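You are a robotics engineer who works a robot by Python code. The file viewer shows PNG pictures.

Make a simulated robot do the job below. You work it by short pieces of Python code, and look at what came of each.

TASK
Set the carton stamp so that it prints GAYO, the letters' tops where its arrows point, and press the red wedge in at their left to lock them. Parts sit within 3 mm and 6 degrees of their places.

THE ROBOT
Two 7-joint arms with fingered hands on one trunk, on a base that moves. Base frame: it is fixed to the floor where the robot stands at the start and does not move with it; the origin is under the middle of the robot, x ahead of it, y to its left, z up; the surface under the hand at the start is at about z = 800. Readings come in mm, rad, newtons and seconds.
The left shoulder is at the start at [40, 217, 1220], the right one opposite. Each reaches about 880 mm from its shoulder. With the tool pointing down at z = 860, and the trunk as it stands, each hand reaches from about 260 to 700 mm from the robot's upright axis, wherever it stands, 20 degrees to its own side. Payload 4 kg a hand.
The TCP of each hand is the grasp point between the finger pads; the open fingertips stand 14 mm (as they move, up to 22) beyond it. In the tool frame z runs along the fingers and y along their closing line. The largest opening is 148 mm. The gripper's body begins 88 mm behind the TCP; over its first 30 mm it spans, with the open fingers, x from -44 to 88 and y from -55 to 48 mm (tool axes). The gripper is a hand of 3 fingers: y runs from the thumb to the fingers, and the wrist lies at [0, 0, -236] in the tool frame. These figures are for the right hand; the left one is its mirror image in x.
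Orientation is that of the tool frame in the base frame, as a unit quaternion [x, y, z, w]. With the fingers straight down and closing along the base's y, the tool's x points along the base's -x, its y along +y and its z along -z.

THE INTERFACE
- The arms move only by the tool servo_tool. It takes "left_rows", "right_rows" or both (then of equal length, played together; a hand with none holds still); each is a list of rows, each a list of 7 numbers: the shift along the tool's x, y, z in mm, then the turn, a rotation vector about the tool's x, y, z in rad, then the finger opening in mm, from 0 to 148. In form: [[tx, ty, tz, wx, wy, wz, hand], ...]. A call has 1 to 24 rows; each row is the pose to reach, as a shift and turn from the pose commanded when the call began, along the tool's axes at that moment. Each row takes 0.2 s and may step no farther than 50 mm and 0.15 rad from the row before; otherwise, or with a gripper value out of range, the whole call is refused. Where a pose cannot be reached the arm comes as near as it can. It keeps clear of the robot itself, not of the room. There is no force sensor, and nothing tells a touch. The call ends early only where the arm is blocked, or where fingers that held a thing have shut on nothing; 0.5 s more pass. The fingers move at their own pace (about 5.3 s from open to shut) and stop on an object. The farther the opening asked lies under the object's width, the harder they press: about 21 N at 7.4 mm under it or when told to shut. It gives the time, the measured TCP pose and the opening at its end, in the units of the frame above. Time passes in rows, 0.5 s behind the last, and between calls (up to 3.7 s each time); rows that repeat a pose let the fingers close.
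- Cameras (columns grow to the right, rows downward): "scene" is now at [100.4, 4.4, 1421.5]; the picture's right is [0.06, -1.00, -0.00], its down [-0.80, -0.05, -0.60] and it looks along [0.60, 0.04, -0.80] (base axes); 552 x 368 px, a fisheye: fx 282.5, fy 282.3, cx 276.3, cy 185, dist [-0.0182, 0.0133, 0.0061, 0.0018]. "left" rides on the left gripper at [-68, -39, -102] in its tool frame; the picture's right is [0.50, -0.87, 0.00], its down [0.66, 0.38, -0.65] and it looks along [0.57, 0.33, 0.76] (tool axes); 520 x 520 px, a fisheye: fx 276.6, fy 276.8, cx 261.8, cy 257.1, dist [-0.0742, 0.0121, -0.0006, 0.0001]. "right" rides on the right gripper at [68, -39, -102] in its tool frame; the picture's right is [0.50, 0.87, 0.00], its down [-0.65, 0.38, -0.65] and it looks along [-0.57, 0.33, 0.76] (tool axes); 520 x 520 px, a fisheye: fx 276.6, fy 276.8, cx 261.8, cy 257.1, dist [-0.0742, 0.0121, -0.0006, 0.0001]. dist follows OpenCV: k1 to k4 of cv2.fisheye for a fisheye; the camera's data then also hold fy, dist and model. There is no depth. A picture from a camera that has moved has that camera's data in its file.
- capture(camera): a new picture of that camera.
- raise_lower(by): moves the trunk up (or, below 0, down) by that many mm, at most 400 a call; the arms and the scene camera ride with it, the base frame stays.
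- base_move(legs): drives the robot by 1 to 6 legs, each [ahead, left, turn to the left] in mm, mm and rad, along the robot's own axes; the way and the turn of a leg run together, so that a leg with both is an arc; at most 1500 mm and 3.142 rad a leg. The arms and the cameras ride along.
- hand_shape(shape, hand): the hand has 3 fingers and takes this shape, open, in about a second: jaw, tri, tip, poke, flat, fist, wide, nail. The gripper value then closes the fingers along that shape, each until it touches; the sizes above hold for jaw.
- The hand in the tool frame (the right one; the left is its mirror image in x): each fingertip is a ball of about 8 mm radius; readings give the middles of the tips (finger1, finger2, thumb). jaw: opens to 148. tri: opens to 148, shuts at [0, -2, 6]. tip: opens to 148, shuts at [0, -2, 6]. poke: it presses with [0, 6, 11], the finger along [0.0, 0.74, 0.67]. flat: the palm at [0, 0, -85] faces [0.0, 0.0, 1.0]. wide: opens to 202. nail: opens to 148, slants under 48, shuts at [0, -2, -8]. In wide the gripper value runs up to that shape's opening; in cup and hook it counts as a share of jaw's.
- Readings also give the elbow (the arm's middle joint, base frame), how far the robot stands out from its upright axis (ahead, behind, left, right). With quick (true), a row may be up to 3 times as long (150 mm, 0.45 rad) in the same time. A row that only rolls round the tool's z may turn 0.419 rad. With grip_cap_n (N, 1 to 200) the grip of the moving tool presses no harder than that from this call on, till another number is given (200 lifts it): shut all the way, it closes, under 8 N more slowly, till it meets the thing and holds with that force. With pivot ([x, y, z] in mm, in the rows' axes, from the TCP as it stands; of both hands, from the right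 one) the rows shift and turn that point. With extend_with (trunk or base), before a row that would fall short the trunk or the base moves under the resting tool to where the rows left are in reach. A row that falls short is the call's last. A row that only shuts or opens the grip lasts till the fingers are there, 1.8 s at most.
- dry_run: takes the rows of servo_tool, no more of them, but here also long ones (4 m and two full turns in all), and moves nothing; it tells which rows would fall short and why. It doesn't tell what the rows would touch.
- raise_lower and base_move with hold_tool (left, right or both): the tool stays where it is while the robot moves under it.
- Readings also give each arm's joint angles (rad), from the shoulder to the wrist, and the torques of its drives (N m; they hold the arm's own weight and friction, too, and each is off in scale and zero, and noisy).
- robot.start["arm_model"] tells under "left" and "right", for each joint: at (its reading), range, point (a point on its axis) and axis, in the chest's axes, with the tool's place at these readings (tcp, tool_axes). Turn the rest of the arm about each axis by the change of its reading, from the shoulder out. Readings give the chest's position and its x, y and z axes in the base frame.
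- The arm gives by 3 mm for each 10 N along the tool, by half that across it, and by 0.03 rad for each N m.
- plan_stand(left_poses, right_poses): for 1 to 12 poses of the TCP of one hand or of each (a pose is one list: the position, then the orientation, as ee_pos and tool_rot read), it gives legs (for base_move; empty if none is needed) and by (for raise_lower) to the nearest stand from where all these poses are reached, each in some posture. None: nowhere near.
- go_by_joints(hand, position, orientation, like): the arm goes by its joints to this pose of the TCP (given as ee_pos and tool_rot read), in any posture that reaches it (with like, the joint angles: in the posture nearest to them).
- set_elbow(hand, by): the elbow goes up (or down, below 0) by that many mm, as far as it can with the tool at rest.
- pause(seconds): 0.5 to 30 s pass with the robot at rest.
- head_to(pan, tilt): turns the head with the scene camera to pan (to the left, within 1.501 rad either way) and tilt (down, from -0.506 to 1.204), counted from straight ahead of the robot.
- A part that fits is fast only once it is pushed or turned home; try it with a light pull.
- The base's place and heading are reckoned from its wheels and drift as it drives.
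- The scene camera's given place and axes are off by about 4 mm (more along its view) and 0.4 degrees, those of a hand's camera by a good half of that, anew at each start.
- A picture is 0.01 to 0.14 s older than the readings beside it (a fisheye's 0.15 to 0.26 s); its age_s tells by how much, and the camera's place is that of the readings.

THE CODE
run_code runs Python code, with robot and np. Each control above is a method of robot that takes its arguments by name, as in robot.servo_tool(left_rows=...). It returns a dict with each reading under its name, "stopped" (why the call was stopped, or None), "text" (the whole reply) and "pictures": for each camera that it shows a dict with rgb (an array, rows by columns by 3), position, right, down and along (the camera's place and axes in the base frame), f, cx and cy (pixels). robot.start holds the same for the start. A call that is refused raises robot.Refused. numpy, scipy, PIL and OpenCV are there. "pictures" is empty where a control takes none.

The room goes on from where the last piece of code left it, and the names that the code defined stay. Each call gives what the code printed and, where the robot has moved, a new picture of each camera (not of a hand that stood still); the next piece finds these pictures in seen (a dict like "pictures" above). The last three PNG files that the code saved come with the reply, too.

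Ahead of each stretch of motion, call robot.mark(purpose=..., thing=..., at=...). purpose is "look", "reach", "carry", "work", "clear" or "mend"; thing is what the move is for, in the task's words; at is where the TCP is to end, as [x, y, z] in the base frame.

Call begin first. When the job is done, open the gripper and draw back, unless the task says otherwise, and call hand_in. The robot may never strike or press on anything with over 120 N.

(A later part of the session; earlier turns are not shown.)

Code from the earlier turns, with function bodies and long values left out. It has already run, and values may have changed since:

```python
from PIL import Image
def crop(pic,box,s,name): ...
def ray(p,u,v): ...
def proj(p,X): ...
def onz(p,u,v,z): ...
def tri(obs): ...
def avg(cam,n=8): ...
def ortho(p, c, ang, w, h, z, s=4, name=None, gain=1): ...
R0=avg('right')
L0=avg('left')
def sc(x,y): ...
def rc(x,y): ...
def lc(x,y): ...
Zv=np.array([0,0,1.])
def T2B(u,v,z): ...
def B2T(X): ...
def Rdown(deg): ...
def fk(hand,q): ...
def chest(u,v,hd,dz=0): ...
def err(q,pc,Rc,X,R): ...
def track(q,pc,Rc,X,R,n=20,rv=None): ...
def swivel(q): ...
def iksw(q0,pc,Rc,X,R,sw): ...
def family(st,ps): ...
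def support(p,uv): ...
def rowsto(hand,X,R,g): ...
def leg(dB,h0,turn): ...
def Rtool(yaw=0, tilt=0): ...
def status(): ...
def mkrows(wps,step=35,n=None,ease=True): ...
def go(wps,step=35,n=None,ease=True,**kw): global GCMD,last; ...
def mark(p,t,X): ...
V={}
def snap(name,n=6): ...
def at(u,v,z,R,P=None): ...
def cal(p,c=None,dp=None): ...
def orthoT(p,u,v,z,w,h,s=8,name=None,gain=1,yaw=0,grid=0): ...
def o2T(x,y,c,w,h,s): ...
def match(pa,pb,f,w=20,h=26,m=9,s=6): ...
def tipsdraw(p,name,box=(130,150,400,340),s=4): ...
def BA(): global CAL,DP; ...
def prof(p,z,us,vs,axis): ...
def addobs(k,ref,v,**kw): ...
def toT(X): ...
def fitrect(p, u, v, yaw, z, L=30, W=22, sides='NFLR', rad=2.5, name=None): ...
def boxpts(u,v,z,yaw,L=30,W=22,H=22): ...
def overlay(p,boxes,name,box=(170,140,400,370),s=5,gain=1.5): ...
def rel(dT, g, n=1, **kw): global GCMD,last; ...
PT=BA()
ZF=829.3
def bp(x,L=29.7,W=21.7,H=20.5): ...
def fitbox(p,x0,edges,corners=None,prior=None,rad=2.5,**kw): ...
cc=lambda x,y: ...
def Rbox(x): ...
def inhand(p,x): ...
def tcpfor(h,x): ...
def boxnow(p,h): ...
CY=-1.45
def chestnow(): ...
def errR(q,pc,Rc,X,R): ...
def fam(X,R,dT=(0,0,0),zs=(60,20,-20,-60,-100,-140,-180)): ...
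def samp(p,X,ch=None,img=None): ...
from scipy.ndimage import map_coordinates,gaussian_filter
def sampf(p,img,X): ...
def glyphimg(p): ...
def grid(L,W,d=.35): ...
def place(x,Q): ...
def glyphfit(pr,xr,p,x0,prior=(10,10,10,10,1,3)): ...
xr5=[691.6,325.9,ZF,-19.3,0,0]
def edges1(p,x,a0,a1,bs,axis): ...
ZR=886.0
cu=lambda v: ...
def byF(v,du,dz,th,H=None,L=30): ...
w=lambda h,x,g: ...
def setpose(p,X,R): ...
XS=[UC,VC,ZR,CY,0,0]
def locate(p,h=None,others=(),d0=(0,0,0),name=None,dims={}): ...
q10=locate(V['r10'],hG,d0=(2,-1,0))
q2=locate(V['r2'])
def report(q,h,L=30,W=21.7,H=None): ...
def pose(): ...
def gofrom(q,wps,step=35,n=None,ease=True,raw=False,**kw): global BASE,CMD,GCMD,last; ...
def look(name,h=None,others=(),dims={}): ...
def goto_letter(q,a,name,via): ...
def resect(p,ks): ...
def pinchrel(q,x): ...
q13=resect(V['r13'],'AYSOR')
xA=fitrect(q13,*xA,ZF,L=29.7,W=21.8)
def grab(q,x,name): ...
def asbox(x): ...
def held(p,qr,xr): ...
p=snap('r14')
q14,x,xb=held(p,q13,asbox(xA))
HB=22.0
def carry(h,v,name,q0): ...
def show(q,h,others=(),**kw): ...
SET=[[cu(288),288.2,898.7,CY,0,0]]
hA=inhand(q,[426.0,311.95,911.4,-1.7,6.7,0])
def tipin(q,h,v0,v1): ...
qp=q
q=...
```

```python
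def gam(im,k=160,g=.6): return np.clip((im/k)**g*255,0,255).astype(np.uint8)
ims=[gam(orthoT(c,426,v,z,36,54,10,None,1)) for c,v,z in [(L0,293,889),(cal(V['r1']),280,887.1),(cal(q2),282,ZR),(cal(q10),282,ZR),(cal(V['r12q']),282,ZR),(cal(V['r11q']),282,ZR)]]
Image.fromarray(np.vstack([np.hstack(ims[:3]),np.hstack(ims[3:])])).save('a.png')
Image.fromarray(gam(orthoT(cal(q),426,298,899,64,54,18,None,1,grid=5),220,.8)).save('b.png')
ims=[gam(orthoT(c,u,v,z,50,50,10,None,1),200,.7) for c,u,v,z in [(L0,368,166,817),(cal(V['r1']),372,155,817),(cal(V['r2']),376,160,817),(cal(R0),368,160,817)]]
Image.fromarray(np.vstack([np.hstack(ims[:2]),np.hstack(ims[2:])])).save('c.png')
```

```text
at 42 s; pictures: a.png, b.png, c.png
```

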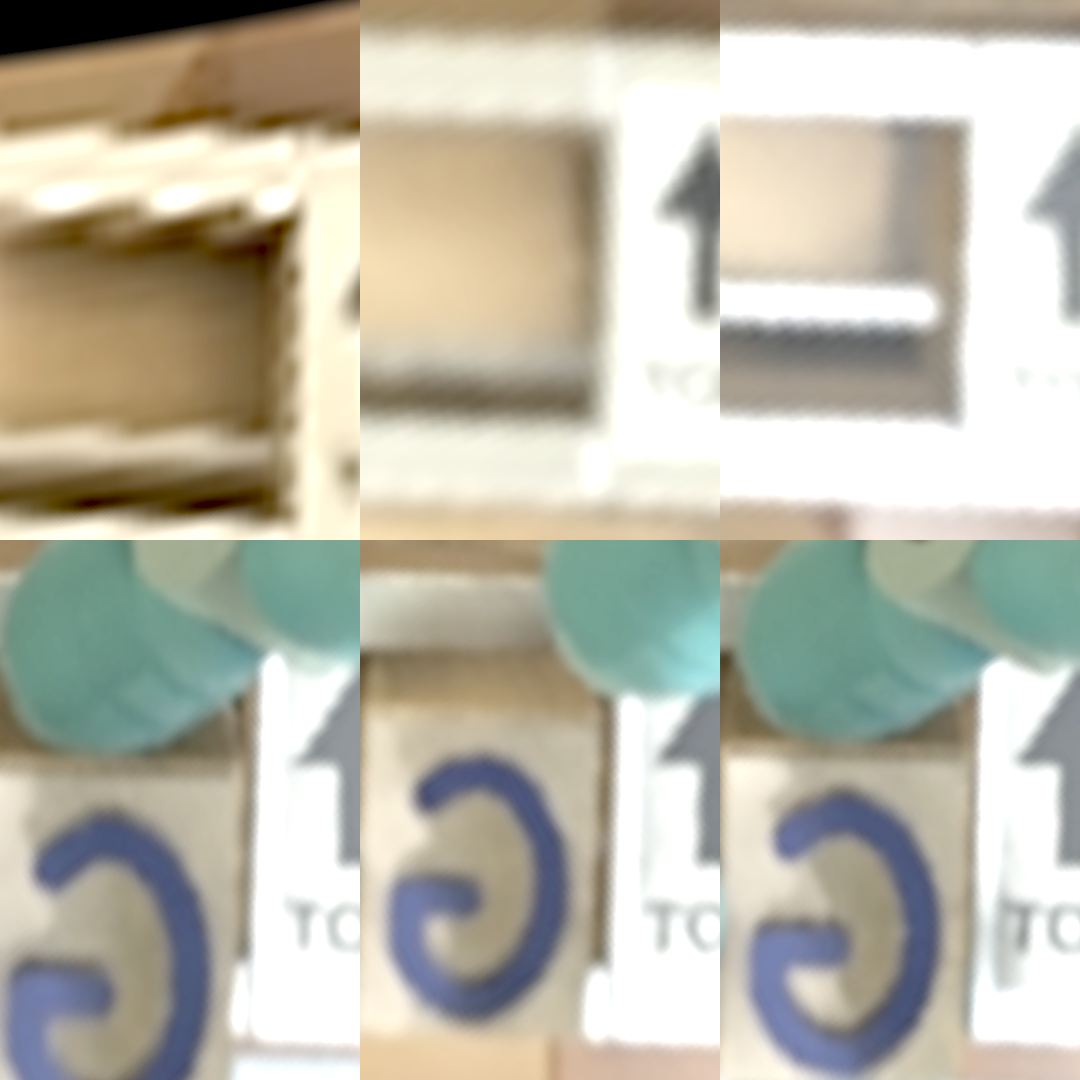

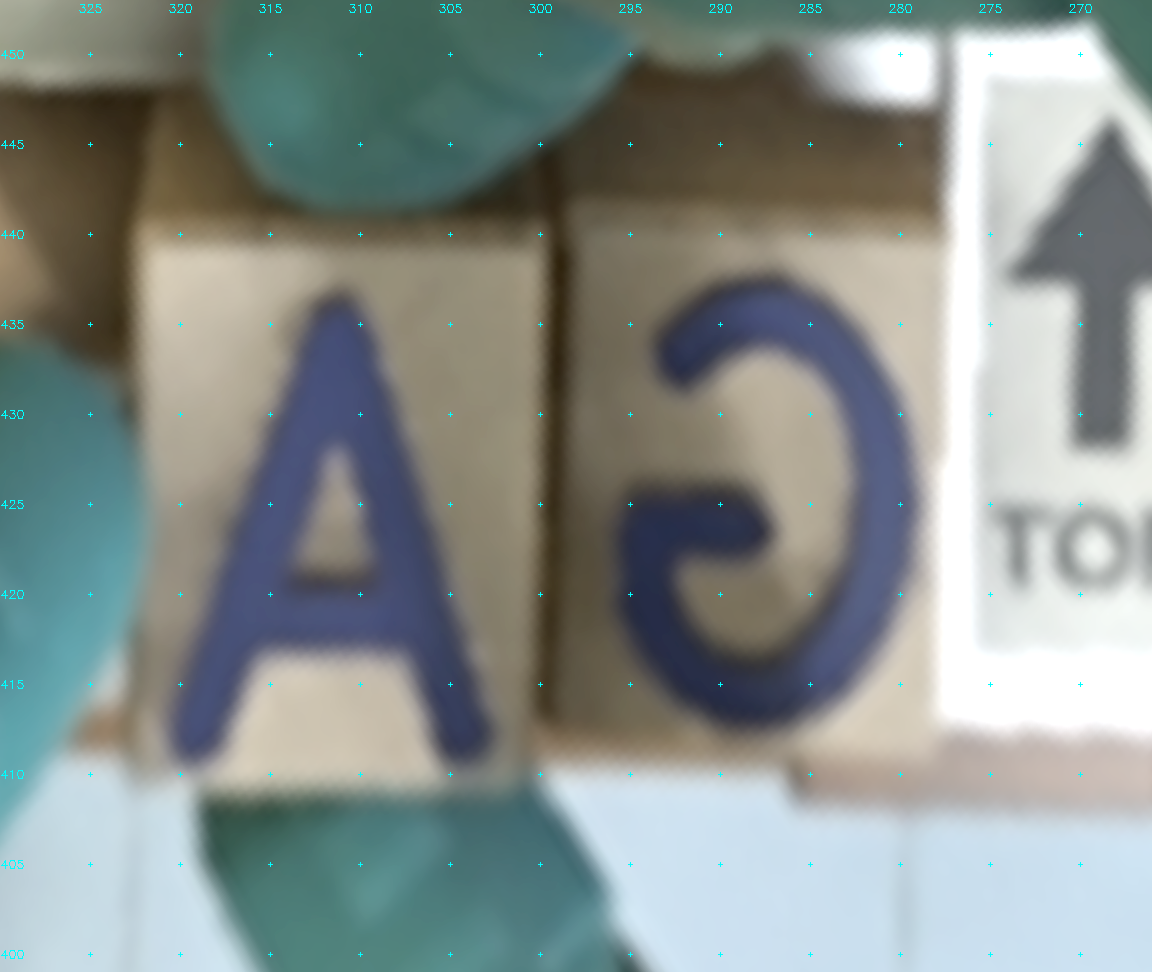

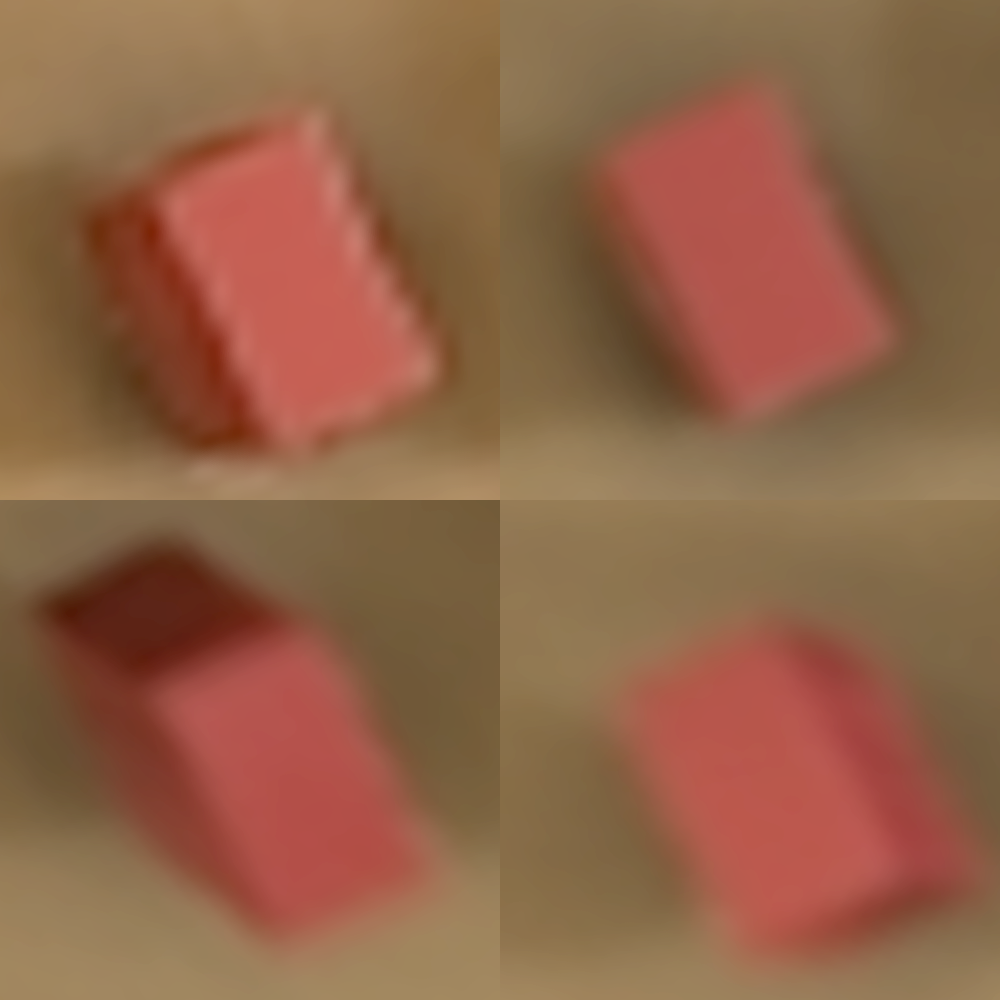

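```python
mark('work','letter A',q['X']+T2B(0,-2.5,1))
X,R=CMD
qp=q
gofrom(CMD,[(X+T2B(0,-1.2,.6),R,23),(X+T2B(0,-2.5,1.2),R,23)],raw=True)
q=look('r17',hA,SET);report(q,hA);glyphfit(V['r15q'],boxnow(V['r15q'],hA),q,boxnow(q,hA),(10,10,10,10,2,2));show(q,hA)
glyphfit(V['r5'],xr5,q,[cu(286),287,898.7,CY,0,0],(10,10,10,10,.05,.05))
for k in ('r12q','r15q','r16q','r17q'): print(k,[match(V['r2'],V[k],PT[n],m=6)[2].round(1) for n in 'F'])
Image.fromarray(gam(orthoT(cal(q),426,298,899,64,54,18,None,1,grid=5),220,.8)).save('c.png')
```

```text
t 43.3 stopped None tcp [426.9 310.1 906.8] yaw -1.1 pitch -0.2 tilt 22.5 gap 31.1 [[20.1, 6.9, 4.0], [-20.4, 7.4, 3.8], [0.6, -13.9, 1.6]]
  q [1.185, 1.051, -1.684, 2.037, -2.7, 1.283, 0.843] tau [8.34, 5.54, 5.94, 4.5, -0.01, 0.09, -0.31] elbow [ 634.1   59.6 1218.8] chest [21.5, -189.0, 1300.5]
locate shift [ 0.01  0.81 -1.14] [ 0.   -0.    0.01] n 204 med res 0.2
located - commanded [-0.86  2.43 -0.45] [ 0.27  0.09 -0.  ]
box [426.69 307.72 902.23  -1.45   0.1    0.26] bottom corners in stamp axes (FL,FR,NR,NL) [[14.8, -10.7, -5.7], [14.8, -32.4, -5.8], [-15.2, -32.4, -5.8], [-15.2, -10.7, -5.7]]
glyph [426.48 308.21 902.64  -1.05   1.2    1.06] rms 0.088
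glyph [426.33 286.71 899.42  -1.23  -0.02   0.01] rms 0.189
r12q [array([-0.5,  1.5,  0. ])]
r15q [array([-0.3,  1.8,  0. ])]
r16q [array([-0.7,  2. ,  0. ])]
r17q [array([-0.7,  1.7,  0. ])]
at 43 s; pictures: scene, right, a.png, b.png, c.png
```

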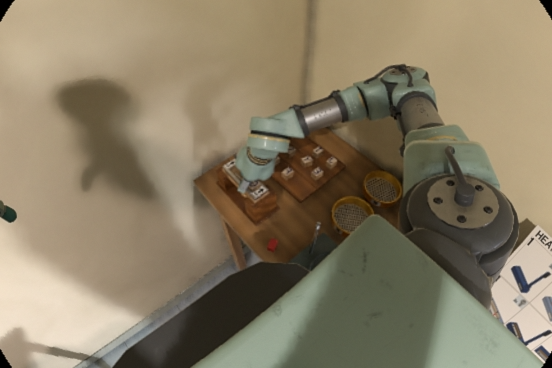

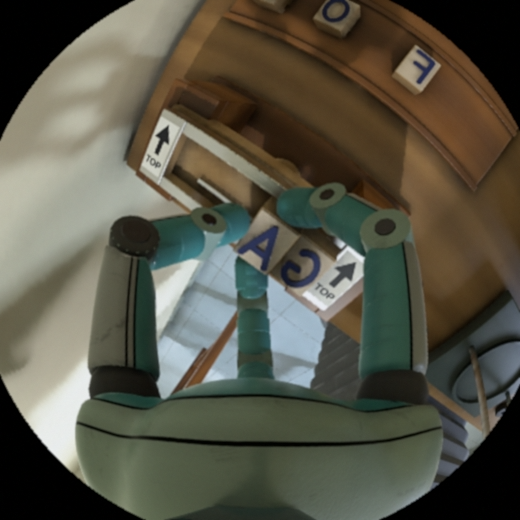

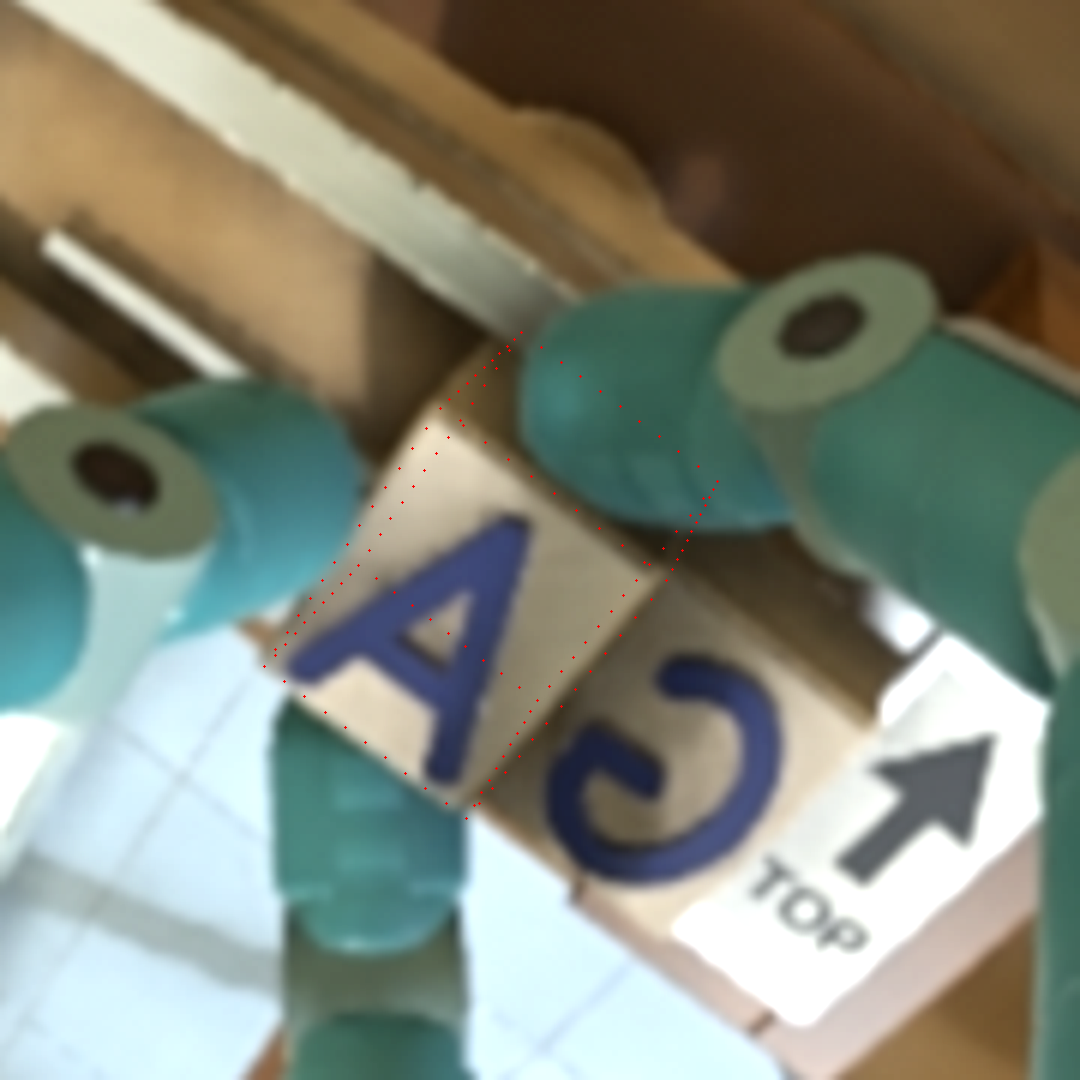

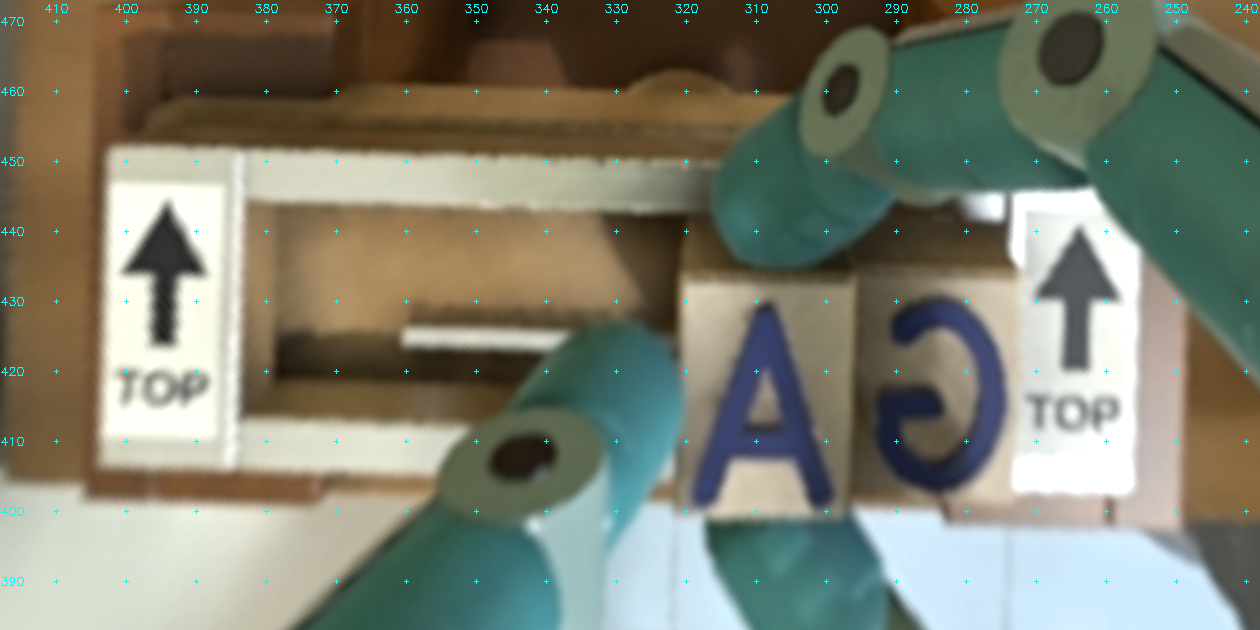

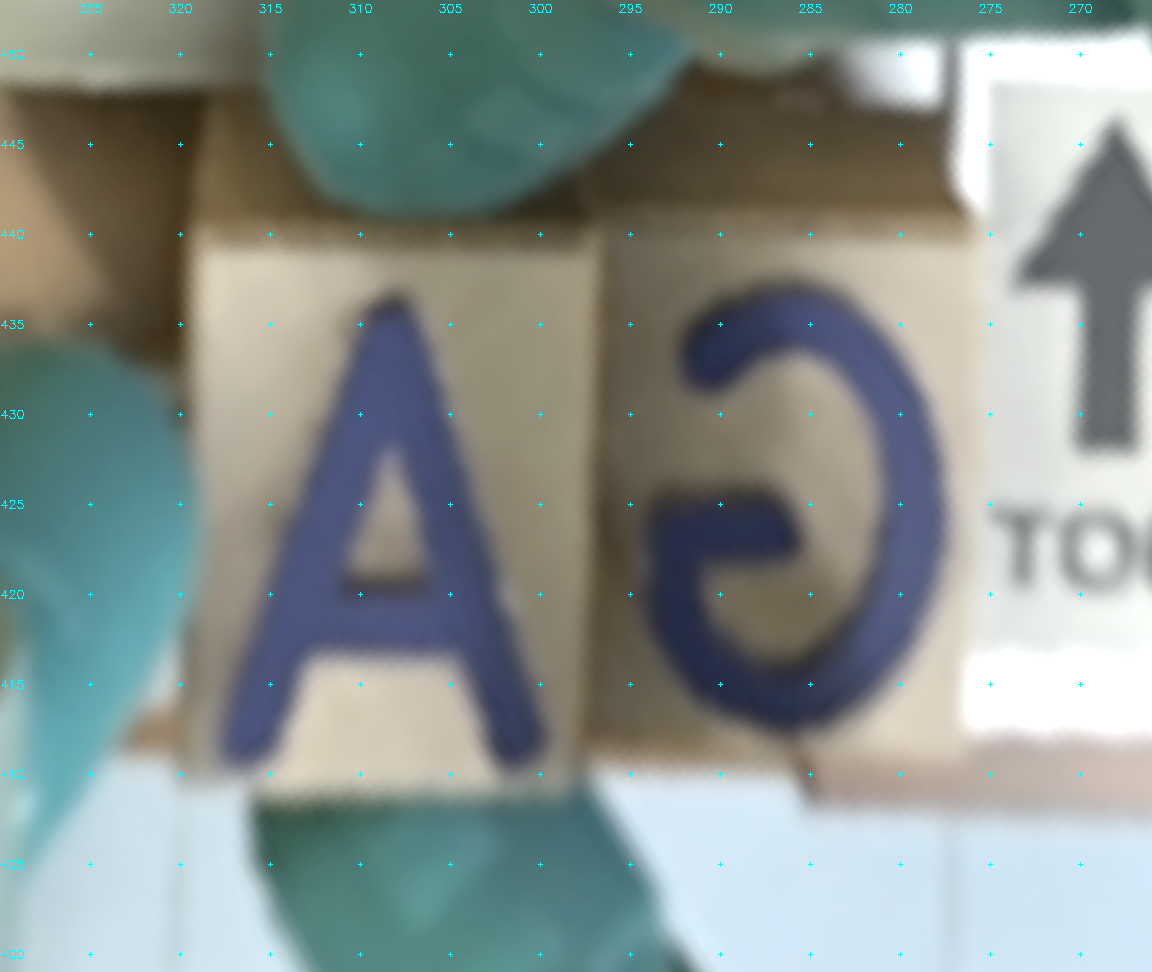

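```python
def release(name,dv=0,dz=0):
    X,R=CMD;X1=X+T2B(0,dv,dz)
    mark('clear',name,X1+Zv*28)
    gofrom(CMD,[(X1,R,35),(X1+Zv*1.5,R,41),(X1+Zv*5,R,46),(X1+Zv*14,R,50),(X1+Zv*28,R,50)],raw=True)
release('letter A',0.3,0)
SET=[[cu(286.6),286.6,899.3,CY,0,0],[cu(308.2),308.2,899.3,CY,0,0]]
GR=[(V['r5'],xr5),(q13,asbox(xA))]
def check(q):
    return [glyphfit(pr,xr,q,s,(10,10,10,10,.05,.05)) for (pr,xr),s in zip(GR,SET)]
q=look('r18',None,SET);xs=check(q);show(q,None)
Image.fromarray(gam(orthoT(cal(q),426,298,899,64,54,18,None,1,grid=5),220,.8)).save('c.png')
```

```text
t 44.9 stopped None tcp [426.4 311.6 933.9] yaw -1.2 pitch -0.2 tilt 22.5 gap 50.5 [[29.9, 15.4, 5.7], [-29.9, 15.7, 5.7], [0.0, -31.9, 5.4]]
  q [1.264, 1.072, -1.695, 2.08, -2.655, 1.33, 0.819] tau [8.67, 3.53, 6.25, 4.65, -0.09, -0.3, -0.26] elbow [ 638.4   55.4 1232.5] chest [21.7, -189.2, 1300.1]
locate shift [ 1.28 -0.84 -1.18] [ 0.   -0.    0.01] n 223 med res 0.1
located - commanded [-0.19  1.86 -0.74] [ 0.24  0.1  -0.05]
glyph [426.15 285.89 898.89  -1.37  -0.01  -0.  ] rms 0.176
glyph [425.97 307.9  897.17  -1.12  -0.     0.  ] rms 0.214
at 45 s; pictures: scene, right, a.png, b.png, c.png
```

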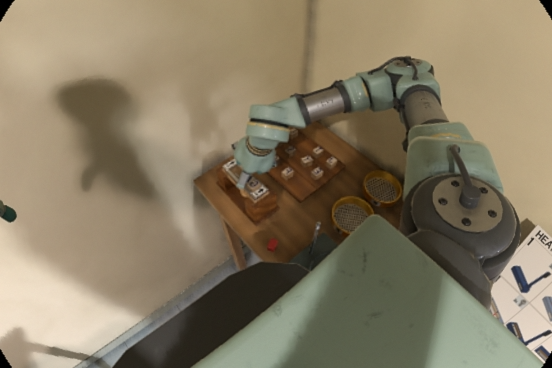

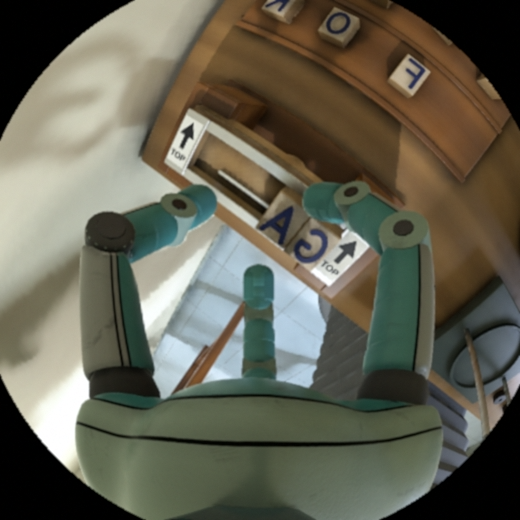

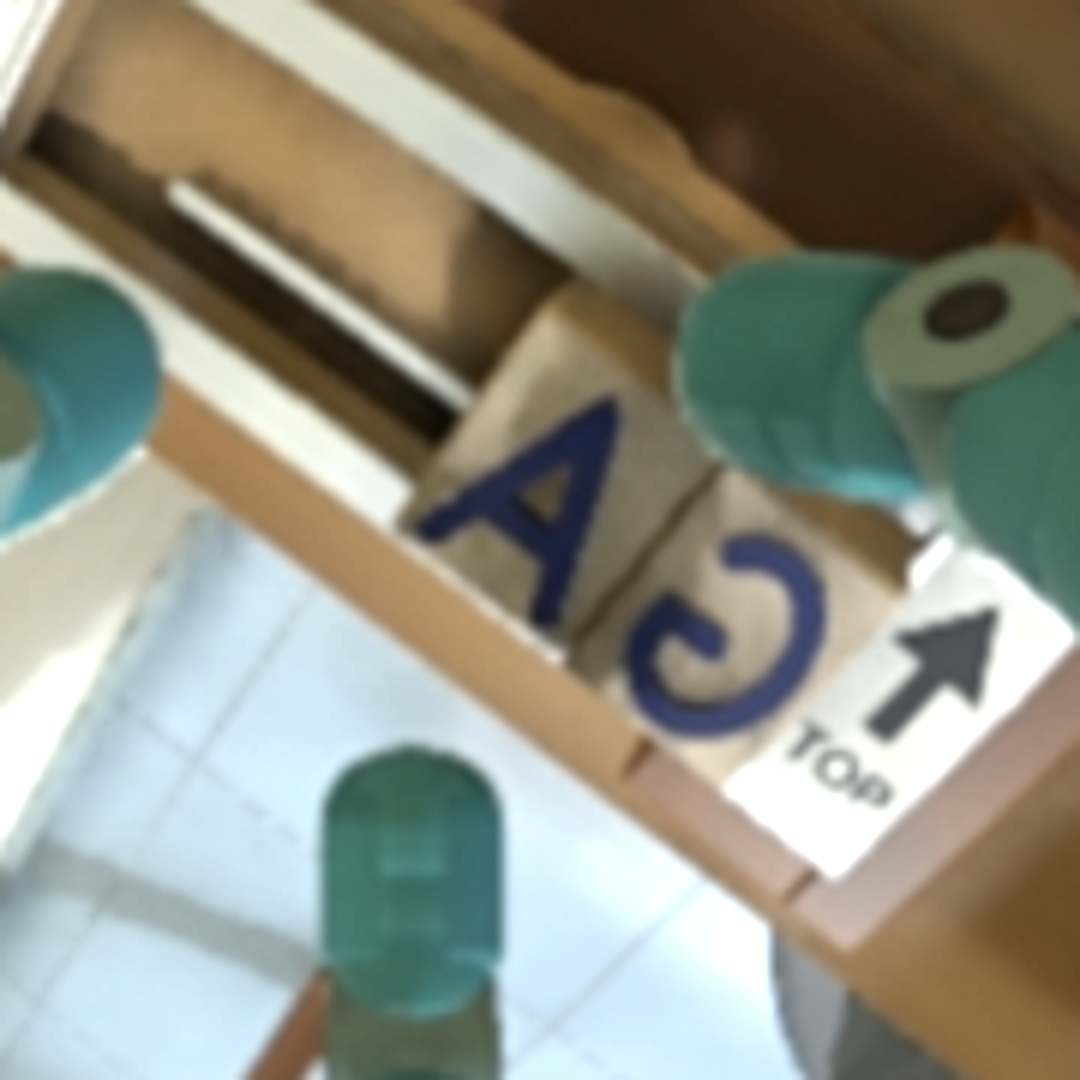

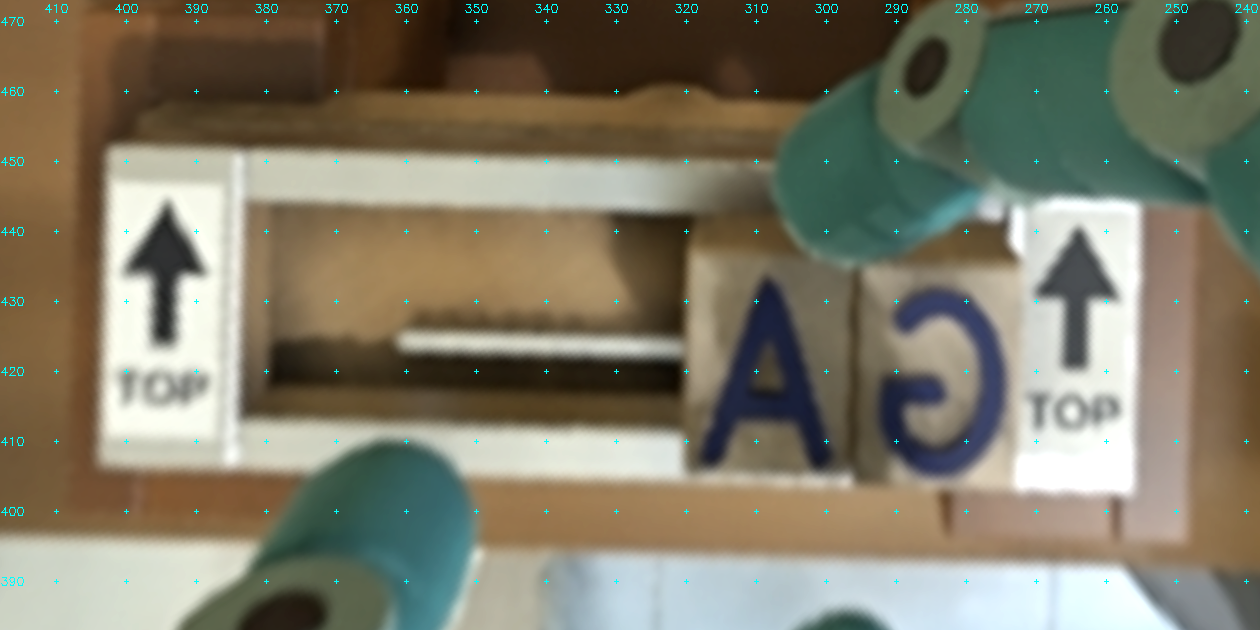

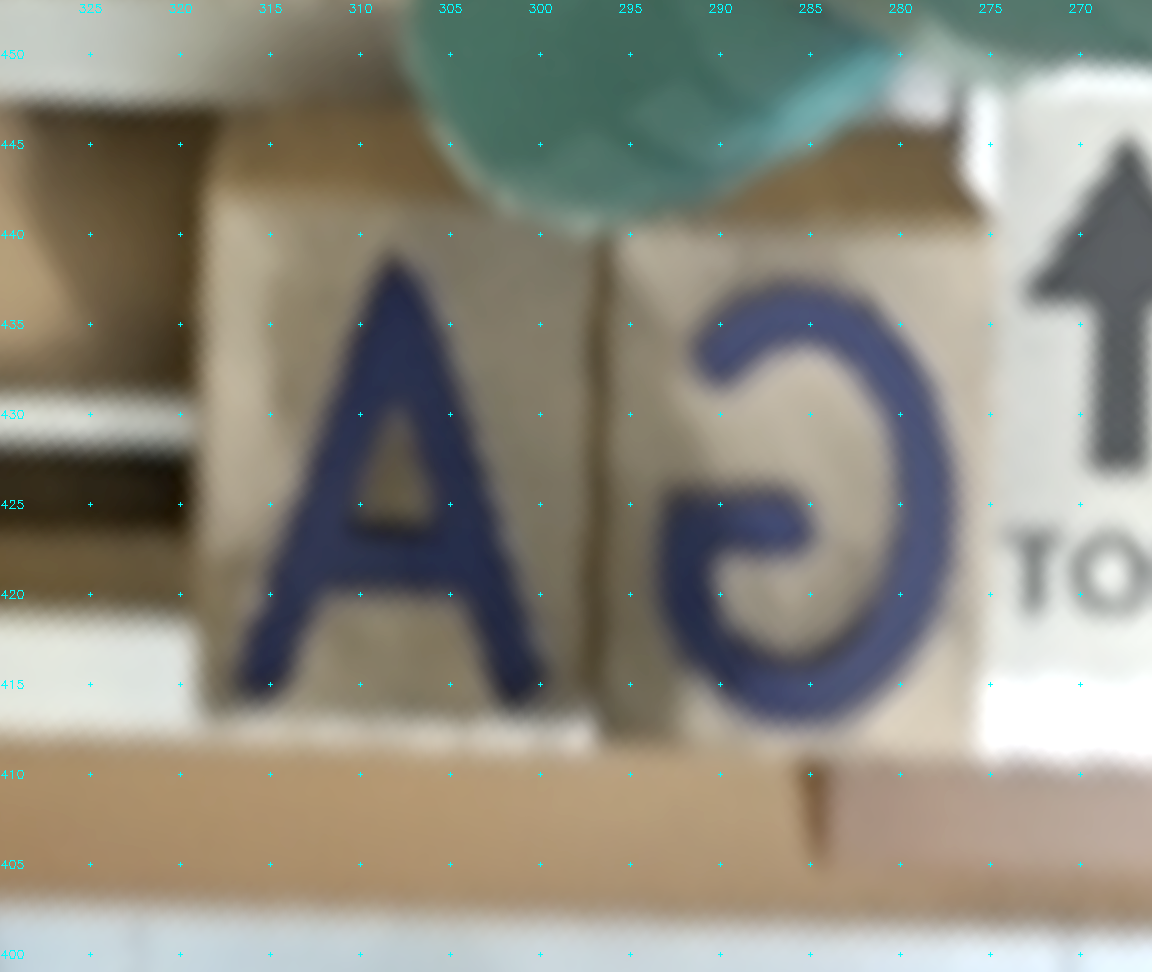

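```python
def edgesC(p,x,a0,a1,bs,axis=0,th=.025):
    s=np.arange(a0,a1,.05);A,B=np.meshgrid(s,bs,indexing='ij')
    Q=np.stack([A,B,0*A] if axis==0 else [B,A,0*A],-1).reshape(-1,3);m=proj(cal(p),place(x,Q))
    f=np.stack([map_coordinates(p['rgb'][...,c]/255.,[m[:,1],m[:,0]],order=3).reshape(A.shape).mean(1) for c in range(3)],1)
    g=np.linalg.norm(gaussian_filter(np.gradient(f,axis=0),(3,0)),axis=1)*20
    return [(round(float(s[i]),2),round(float(g[i]),2)) for i in range(1,len(s)-1) if g[i]>g[i-1] and g[i]>=g[i+1] and g[i]>th]
for k in ('r12q','r15q','r16q','r17q','r18q'):
    c=Rbox(XS).inv().apply(cal(V[k])['position']-T2B(*XS[:3])).round(1)
    print(k,c,'G near',edgesC(V[k],XS,-28,-20,np.arange(-36.5,-34,.2)),'far',edgesC(V[k],XS,4,13,np.arange(-50,-44,.2)))
print('A near',edgesC(q,XS,-28,-18,np.arange(-24,-18,.2)),'far',edgesC(q,XS,4,13,np.arange(-16,-11,.2)))
crop(avg('scene',12),(205,140,305,240),9,'c.png')
Image.fromarray(np.hstack([gam(orthoT(cal(V[k]),426,288,899,32,54,14,None,1),220,.8) for k in ('r12q','r15q','r18q')])).save('a.png')
```

```text
r12q [ 71.2 -43.  153. ] G near [(-22.9, 0.08)] far [(9.05, 0.07), (11.8, 0.03)]
r15q [ 82.6 -17.7 130. ] G near [(-25.3, 0.5), (-23.05, 0.03)] far [(5.95, 0.21), (7.75, 0.16), (12.1, 0.16)]
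r16q [ 71.1 -19.2 129.6] G near [(-25.75, 0.35)] far [(4.5, 0.17), (7.25, 0.23), (8.8, 0.16), (12.05, 0.04)]
r17q [ 70.8 -22.1 129.7] G near [(-25.75, 0.36)] far [(4.4, 0.25), (7.1, 0.23), (8.75, 0.16), (12.1, 0.04)]
r18q [ 71.5 -22.4 157.4] G near [(-22.55, 0.22)] far [(5.4, 0.19), (8.6, 0.14)]
A near [(-23.35, 0.17), (-21.45, 0.28)] far [(5.2, 0.03), (10.5, 0.13)]
at 45 s; pictures: c.png, a.png
```

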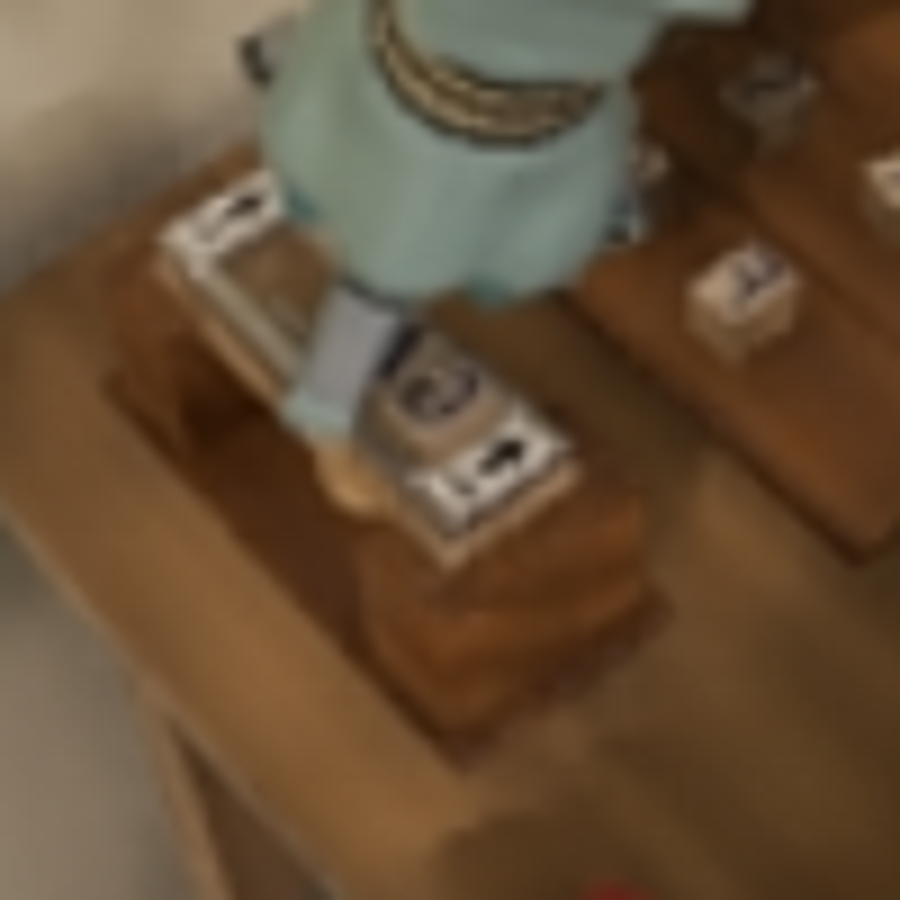

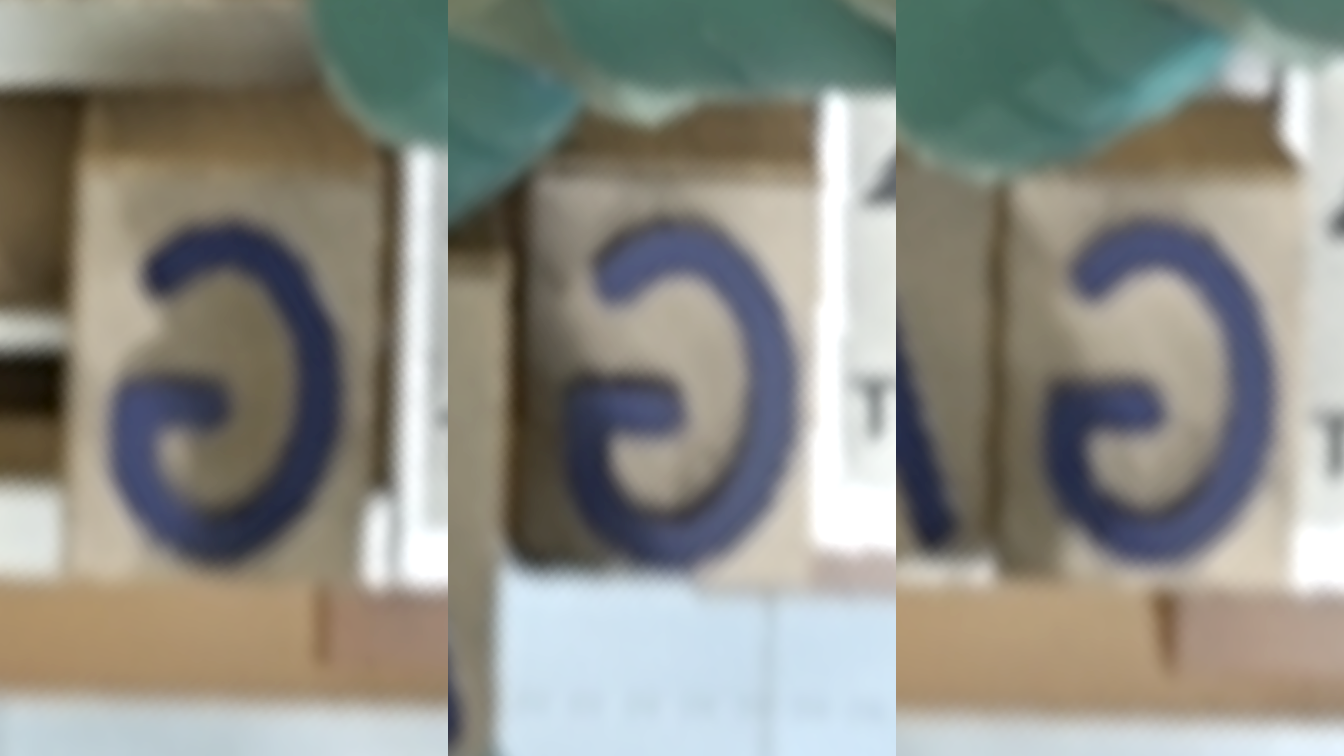

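```python
yY=np.array([642.0,287.5,-17.2]);Rg=Rtool(yY[2],25)
mark('reach','letter Y',at(yY[0],yY[1],825,Rg))
Rm=Rtool(-6,23.5)
gofrom(q,[(at(505,300,915,Rm),Rm,50)],step=26)
q=look('r19',None,SET);xs=check(q);print(B2T(cal(q)['position']))
Image.fromarray(gam(orthoT(cal(q),426,298,899,64,54,18,None,1,grid=5),220,.8)).save('c.png')
```

```text
t 46.3 stopped None tcp [506.4 310.6 926.3] yaw -5.8 pitch 0.0 tilt 23.5 gap 51.0 [[29.9, 15.4, 5.7], [-29.5, 17.4, 5.5], [-0.2, -32.8, 6.5]]
  q [1.215, 1.208, -1.658, 1.986, -2.576, 1.192, 0.749] tau [7.37, 5.25, 6.73, 4.15, -0.15, -0.33, -0.26] elbow [ 664.8   11.9 1241.9] chest [23.7, -189.0, 1299.6]
locate shift [-1.42 -0.28 -0.19] [0.01 0.   0.01] n 131 med res 0.1
located - commanded [-1.56  0.82  0.35] [-0.08 -0.05  0.15]
glyph [440.91 283.08 913.54  -7.22  -0.05  -0.01] rms 1.051
glyph [419.33 308.64 892.14  -0.91  -0.01   0.  ] rms 0.316
[ 574.   297.5 1037.4]
at 46 s; pictures: scene, right, c.png
```

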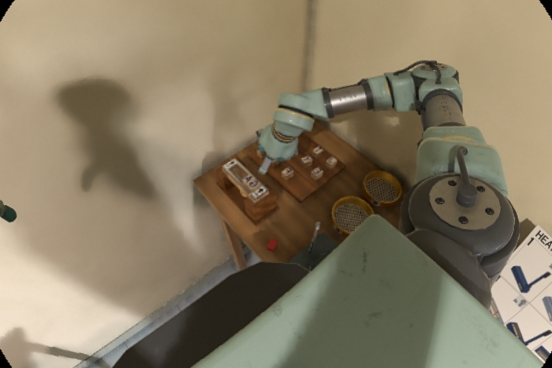

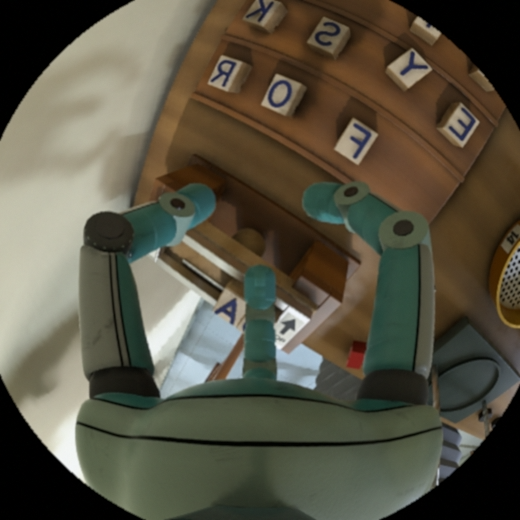

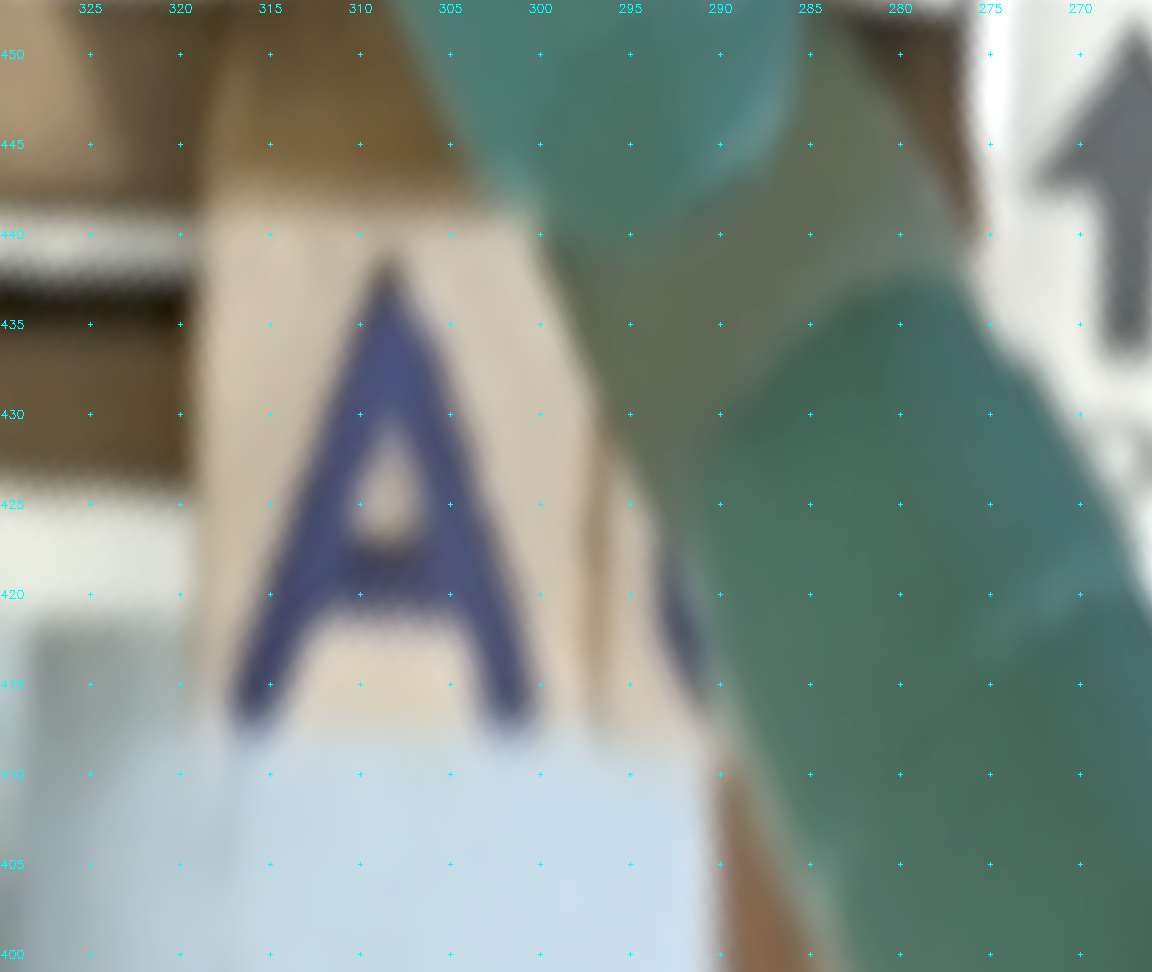

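```python
q19=resect(V['r19'],'YSOFRK');xY=fitrect(q19,*yY,ZF,L=29.7,W=21.8);xO=fitrect(q19,568,361,1,ZF,L=29.7,W=21.8)
Rg=Rtool(xY[2],25);Xg=at(xY[0],xY[1]-.5,ZF-3,Rg)
if gofrom(q19,[(Xg+T2B(-12,0,45),Rg,50),(Xg+Zv*20,Rg,50),(Xg,Rg,50)],step=22):
    p=snap('r20');q20=resect(p,'YFOL');xY=fitrect(q20,*xY,ZF,L=29.7,W=21.8);print(pinchrel(q20,xY))
    overlay(q20,[bp(asbox(xY))],'a.png',(190,150,360,320),6,1.5)
```

```text
resect ['Y', 'S', 'O', 'F', 'R'] [-1.4 -1.7 -0.3] res [ 0.1  0.2  0.1  0.  -0.1 -0.2 -0.1 -0.1 -0.   0.1]
rect [642.71 287.3  -17.21] {'N': 0.2, 'F': 0.2, 'L': 0.15, 'R': 0.1}
rect [567.88 361.27   1.8 ] {'N': 0.19, 'F': 0.11, 'L': 0.16, 'R': 0.15}
t 49.3 stopped None tcp [645.9 297.3 835.4] yaw -17.1 pitch 0.1 tilt 25.0 gap 51.0 [[29.9, 15.4, 5.7], [-29.5, 17.4, 5.5], [-0.2, -32.8, 6.5]]
  q [1.0, 1.255, -1.663, 1.581, -2.443, 0.747, 0.813] tau [6.94, 8.36, 6.03, 3.78, -0.11, -0.24, -0.22] elbow [ 670.4  -15.2 1222.7] chest [23.9, -189.3, 1299.8]
resect ['Y', 'F', 'O', 'L'] [ 1.5 -1.4  0.4] res [ 0.8  0.  -0.4 -0.  -0.3 -0.2  0.   0.2]
rect [642.61 287.38 -17.05] {'N': -0.11, 'F': -0.49, 'L': 0.08, 'R': 0.02}
[ 1.6  0.4 -4.2]
at 49 s; pictures: scene, right, a.png
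```

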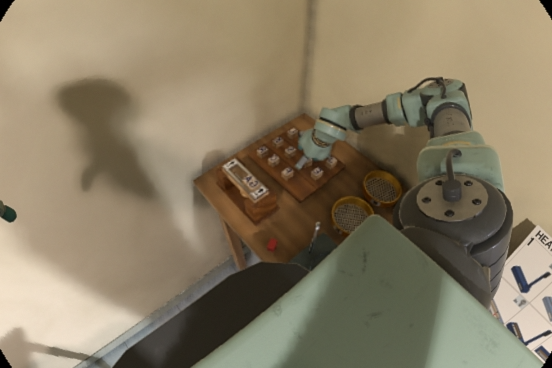

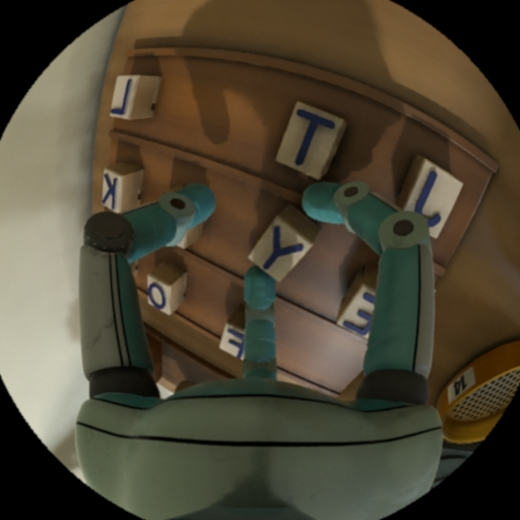

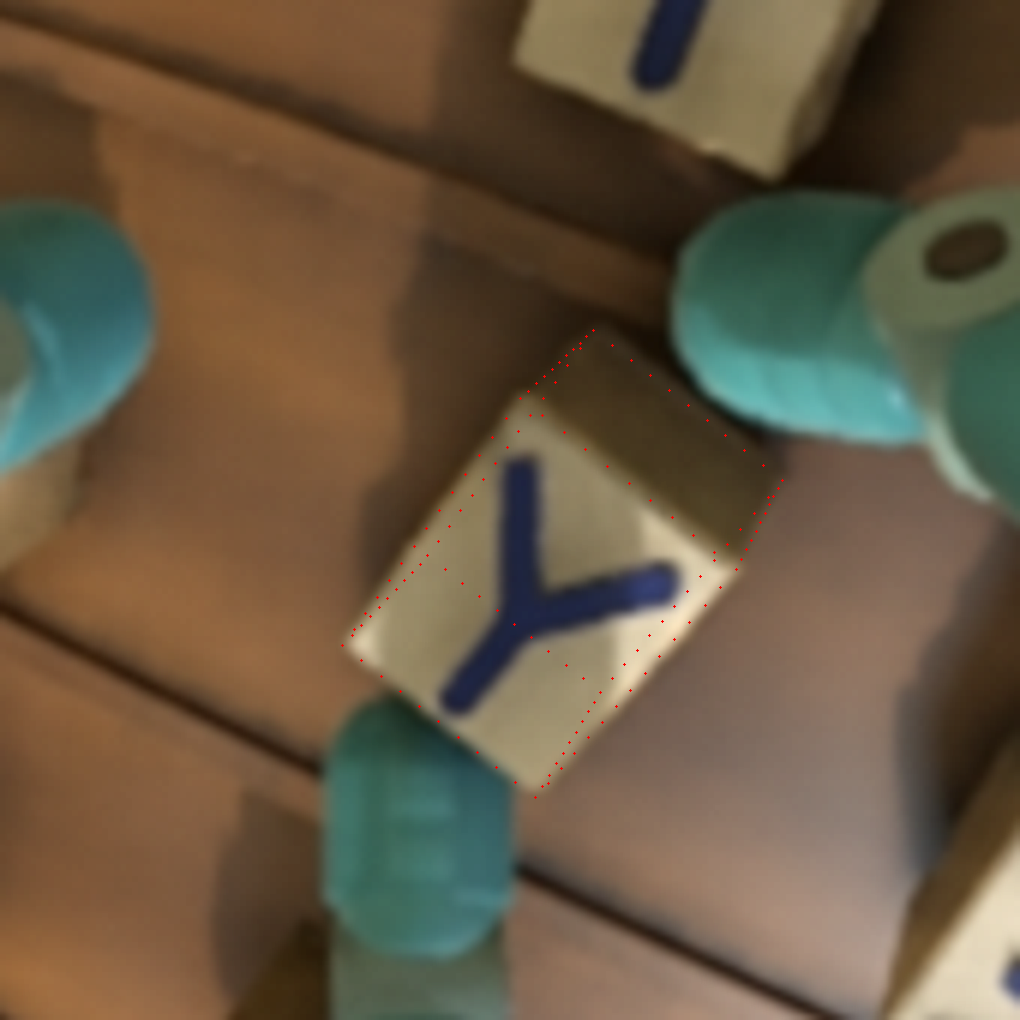

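```python
def grab(q,x,name,off=(0.1,-1.0,-2.8)):
    X,R=q['X'],q['R'];X1=X+T2B(*(np.array(off)-pinchrel(q,x)))
    mark('reach','letter '+name,X1)
    gofrom(q,[((X+X1)/2,R,46),(X1,R,40),(X1,R,29),(X1,R,23),(X1,R,23)],raw=True)
    mark('carry','letter '+name,X1+Zv*40)
    gofrom(CMD,[(X1+Zv*h,R,23) for h in (3,10,24,40)],raw=True)
grab(q20,xY,'Y',(-.2,-1,-2.8))
p=snap('r21');q21,x,xb=held(p,q20,asbox(xY))
overlay(q21,[bp(x,H=HB),bp(xb,H=HB)],'a.png',(215,180,335,300),9,1.7)
```

```text
t 56.5 stopped None tcp [644.  297.4 839.2] yaw -17.1 pitch 0.1 tilt 25.0 gap 31.2 [[20.6, 5.7, 3.3], [-20.8, 7.9, 3.6], [0.1, -13.8, 1.5]]
  q [1.0, 1.262, -1.662, 1.595, -2.452, 0.756, 0.819] tau [6.66, 8.85, 6.05, 3.29, -0.06, -0.33, -0.28] elbow [ 668.7  -16.5 1220.5] chest [23.9, -189.2, 1299.8]
t 57.9 stopped None tcp [644.1 295.4 880.2] yaw -17.1 pitch 0.1 tilt 25.0 gap 31.2 [[20.6, 5.7, 3.3], [-20.8, 7.9, 3.6], [0.1, -13.8, 1.5]]
  q [1.068, 1.325, -1.639, 1.689, -2.424, 0.859, 0.74] tau [6.91, 8.34, 6.46, 3.1, 0.02, -0.37, -0.28] elbow [ 677.3  -29.1 1243.6] chest [23.8, -189.3, 1299.8]
finger mid [643.7 290.8 871.4] yaw -14.6
glyph [643.04 292.94 870.53 -15.05  -0.01   2.  ] rms 0.192
glyph [644.11 292.52 872.18 -15.17  -2.11   1.57] rms 0.185
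at 58 s; pictures: scene, right, a.png
```

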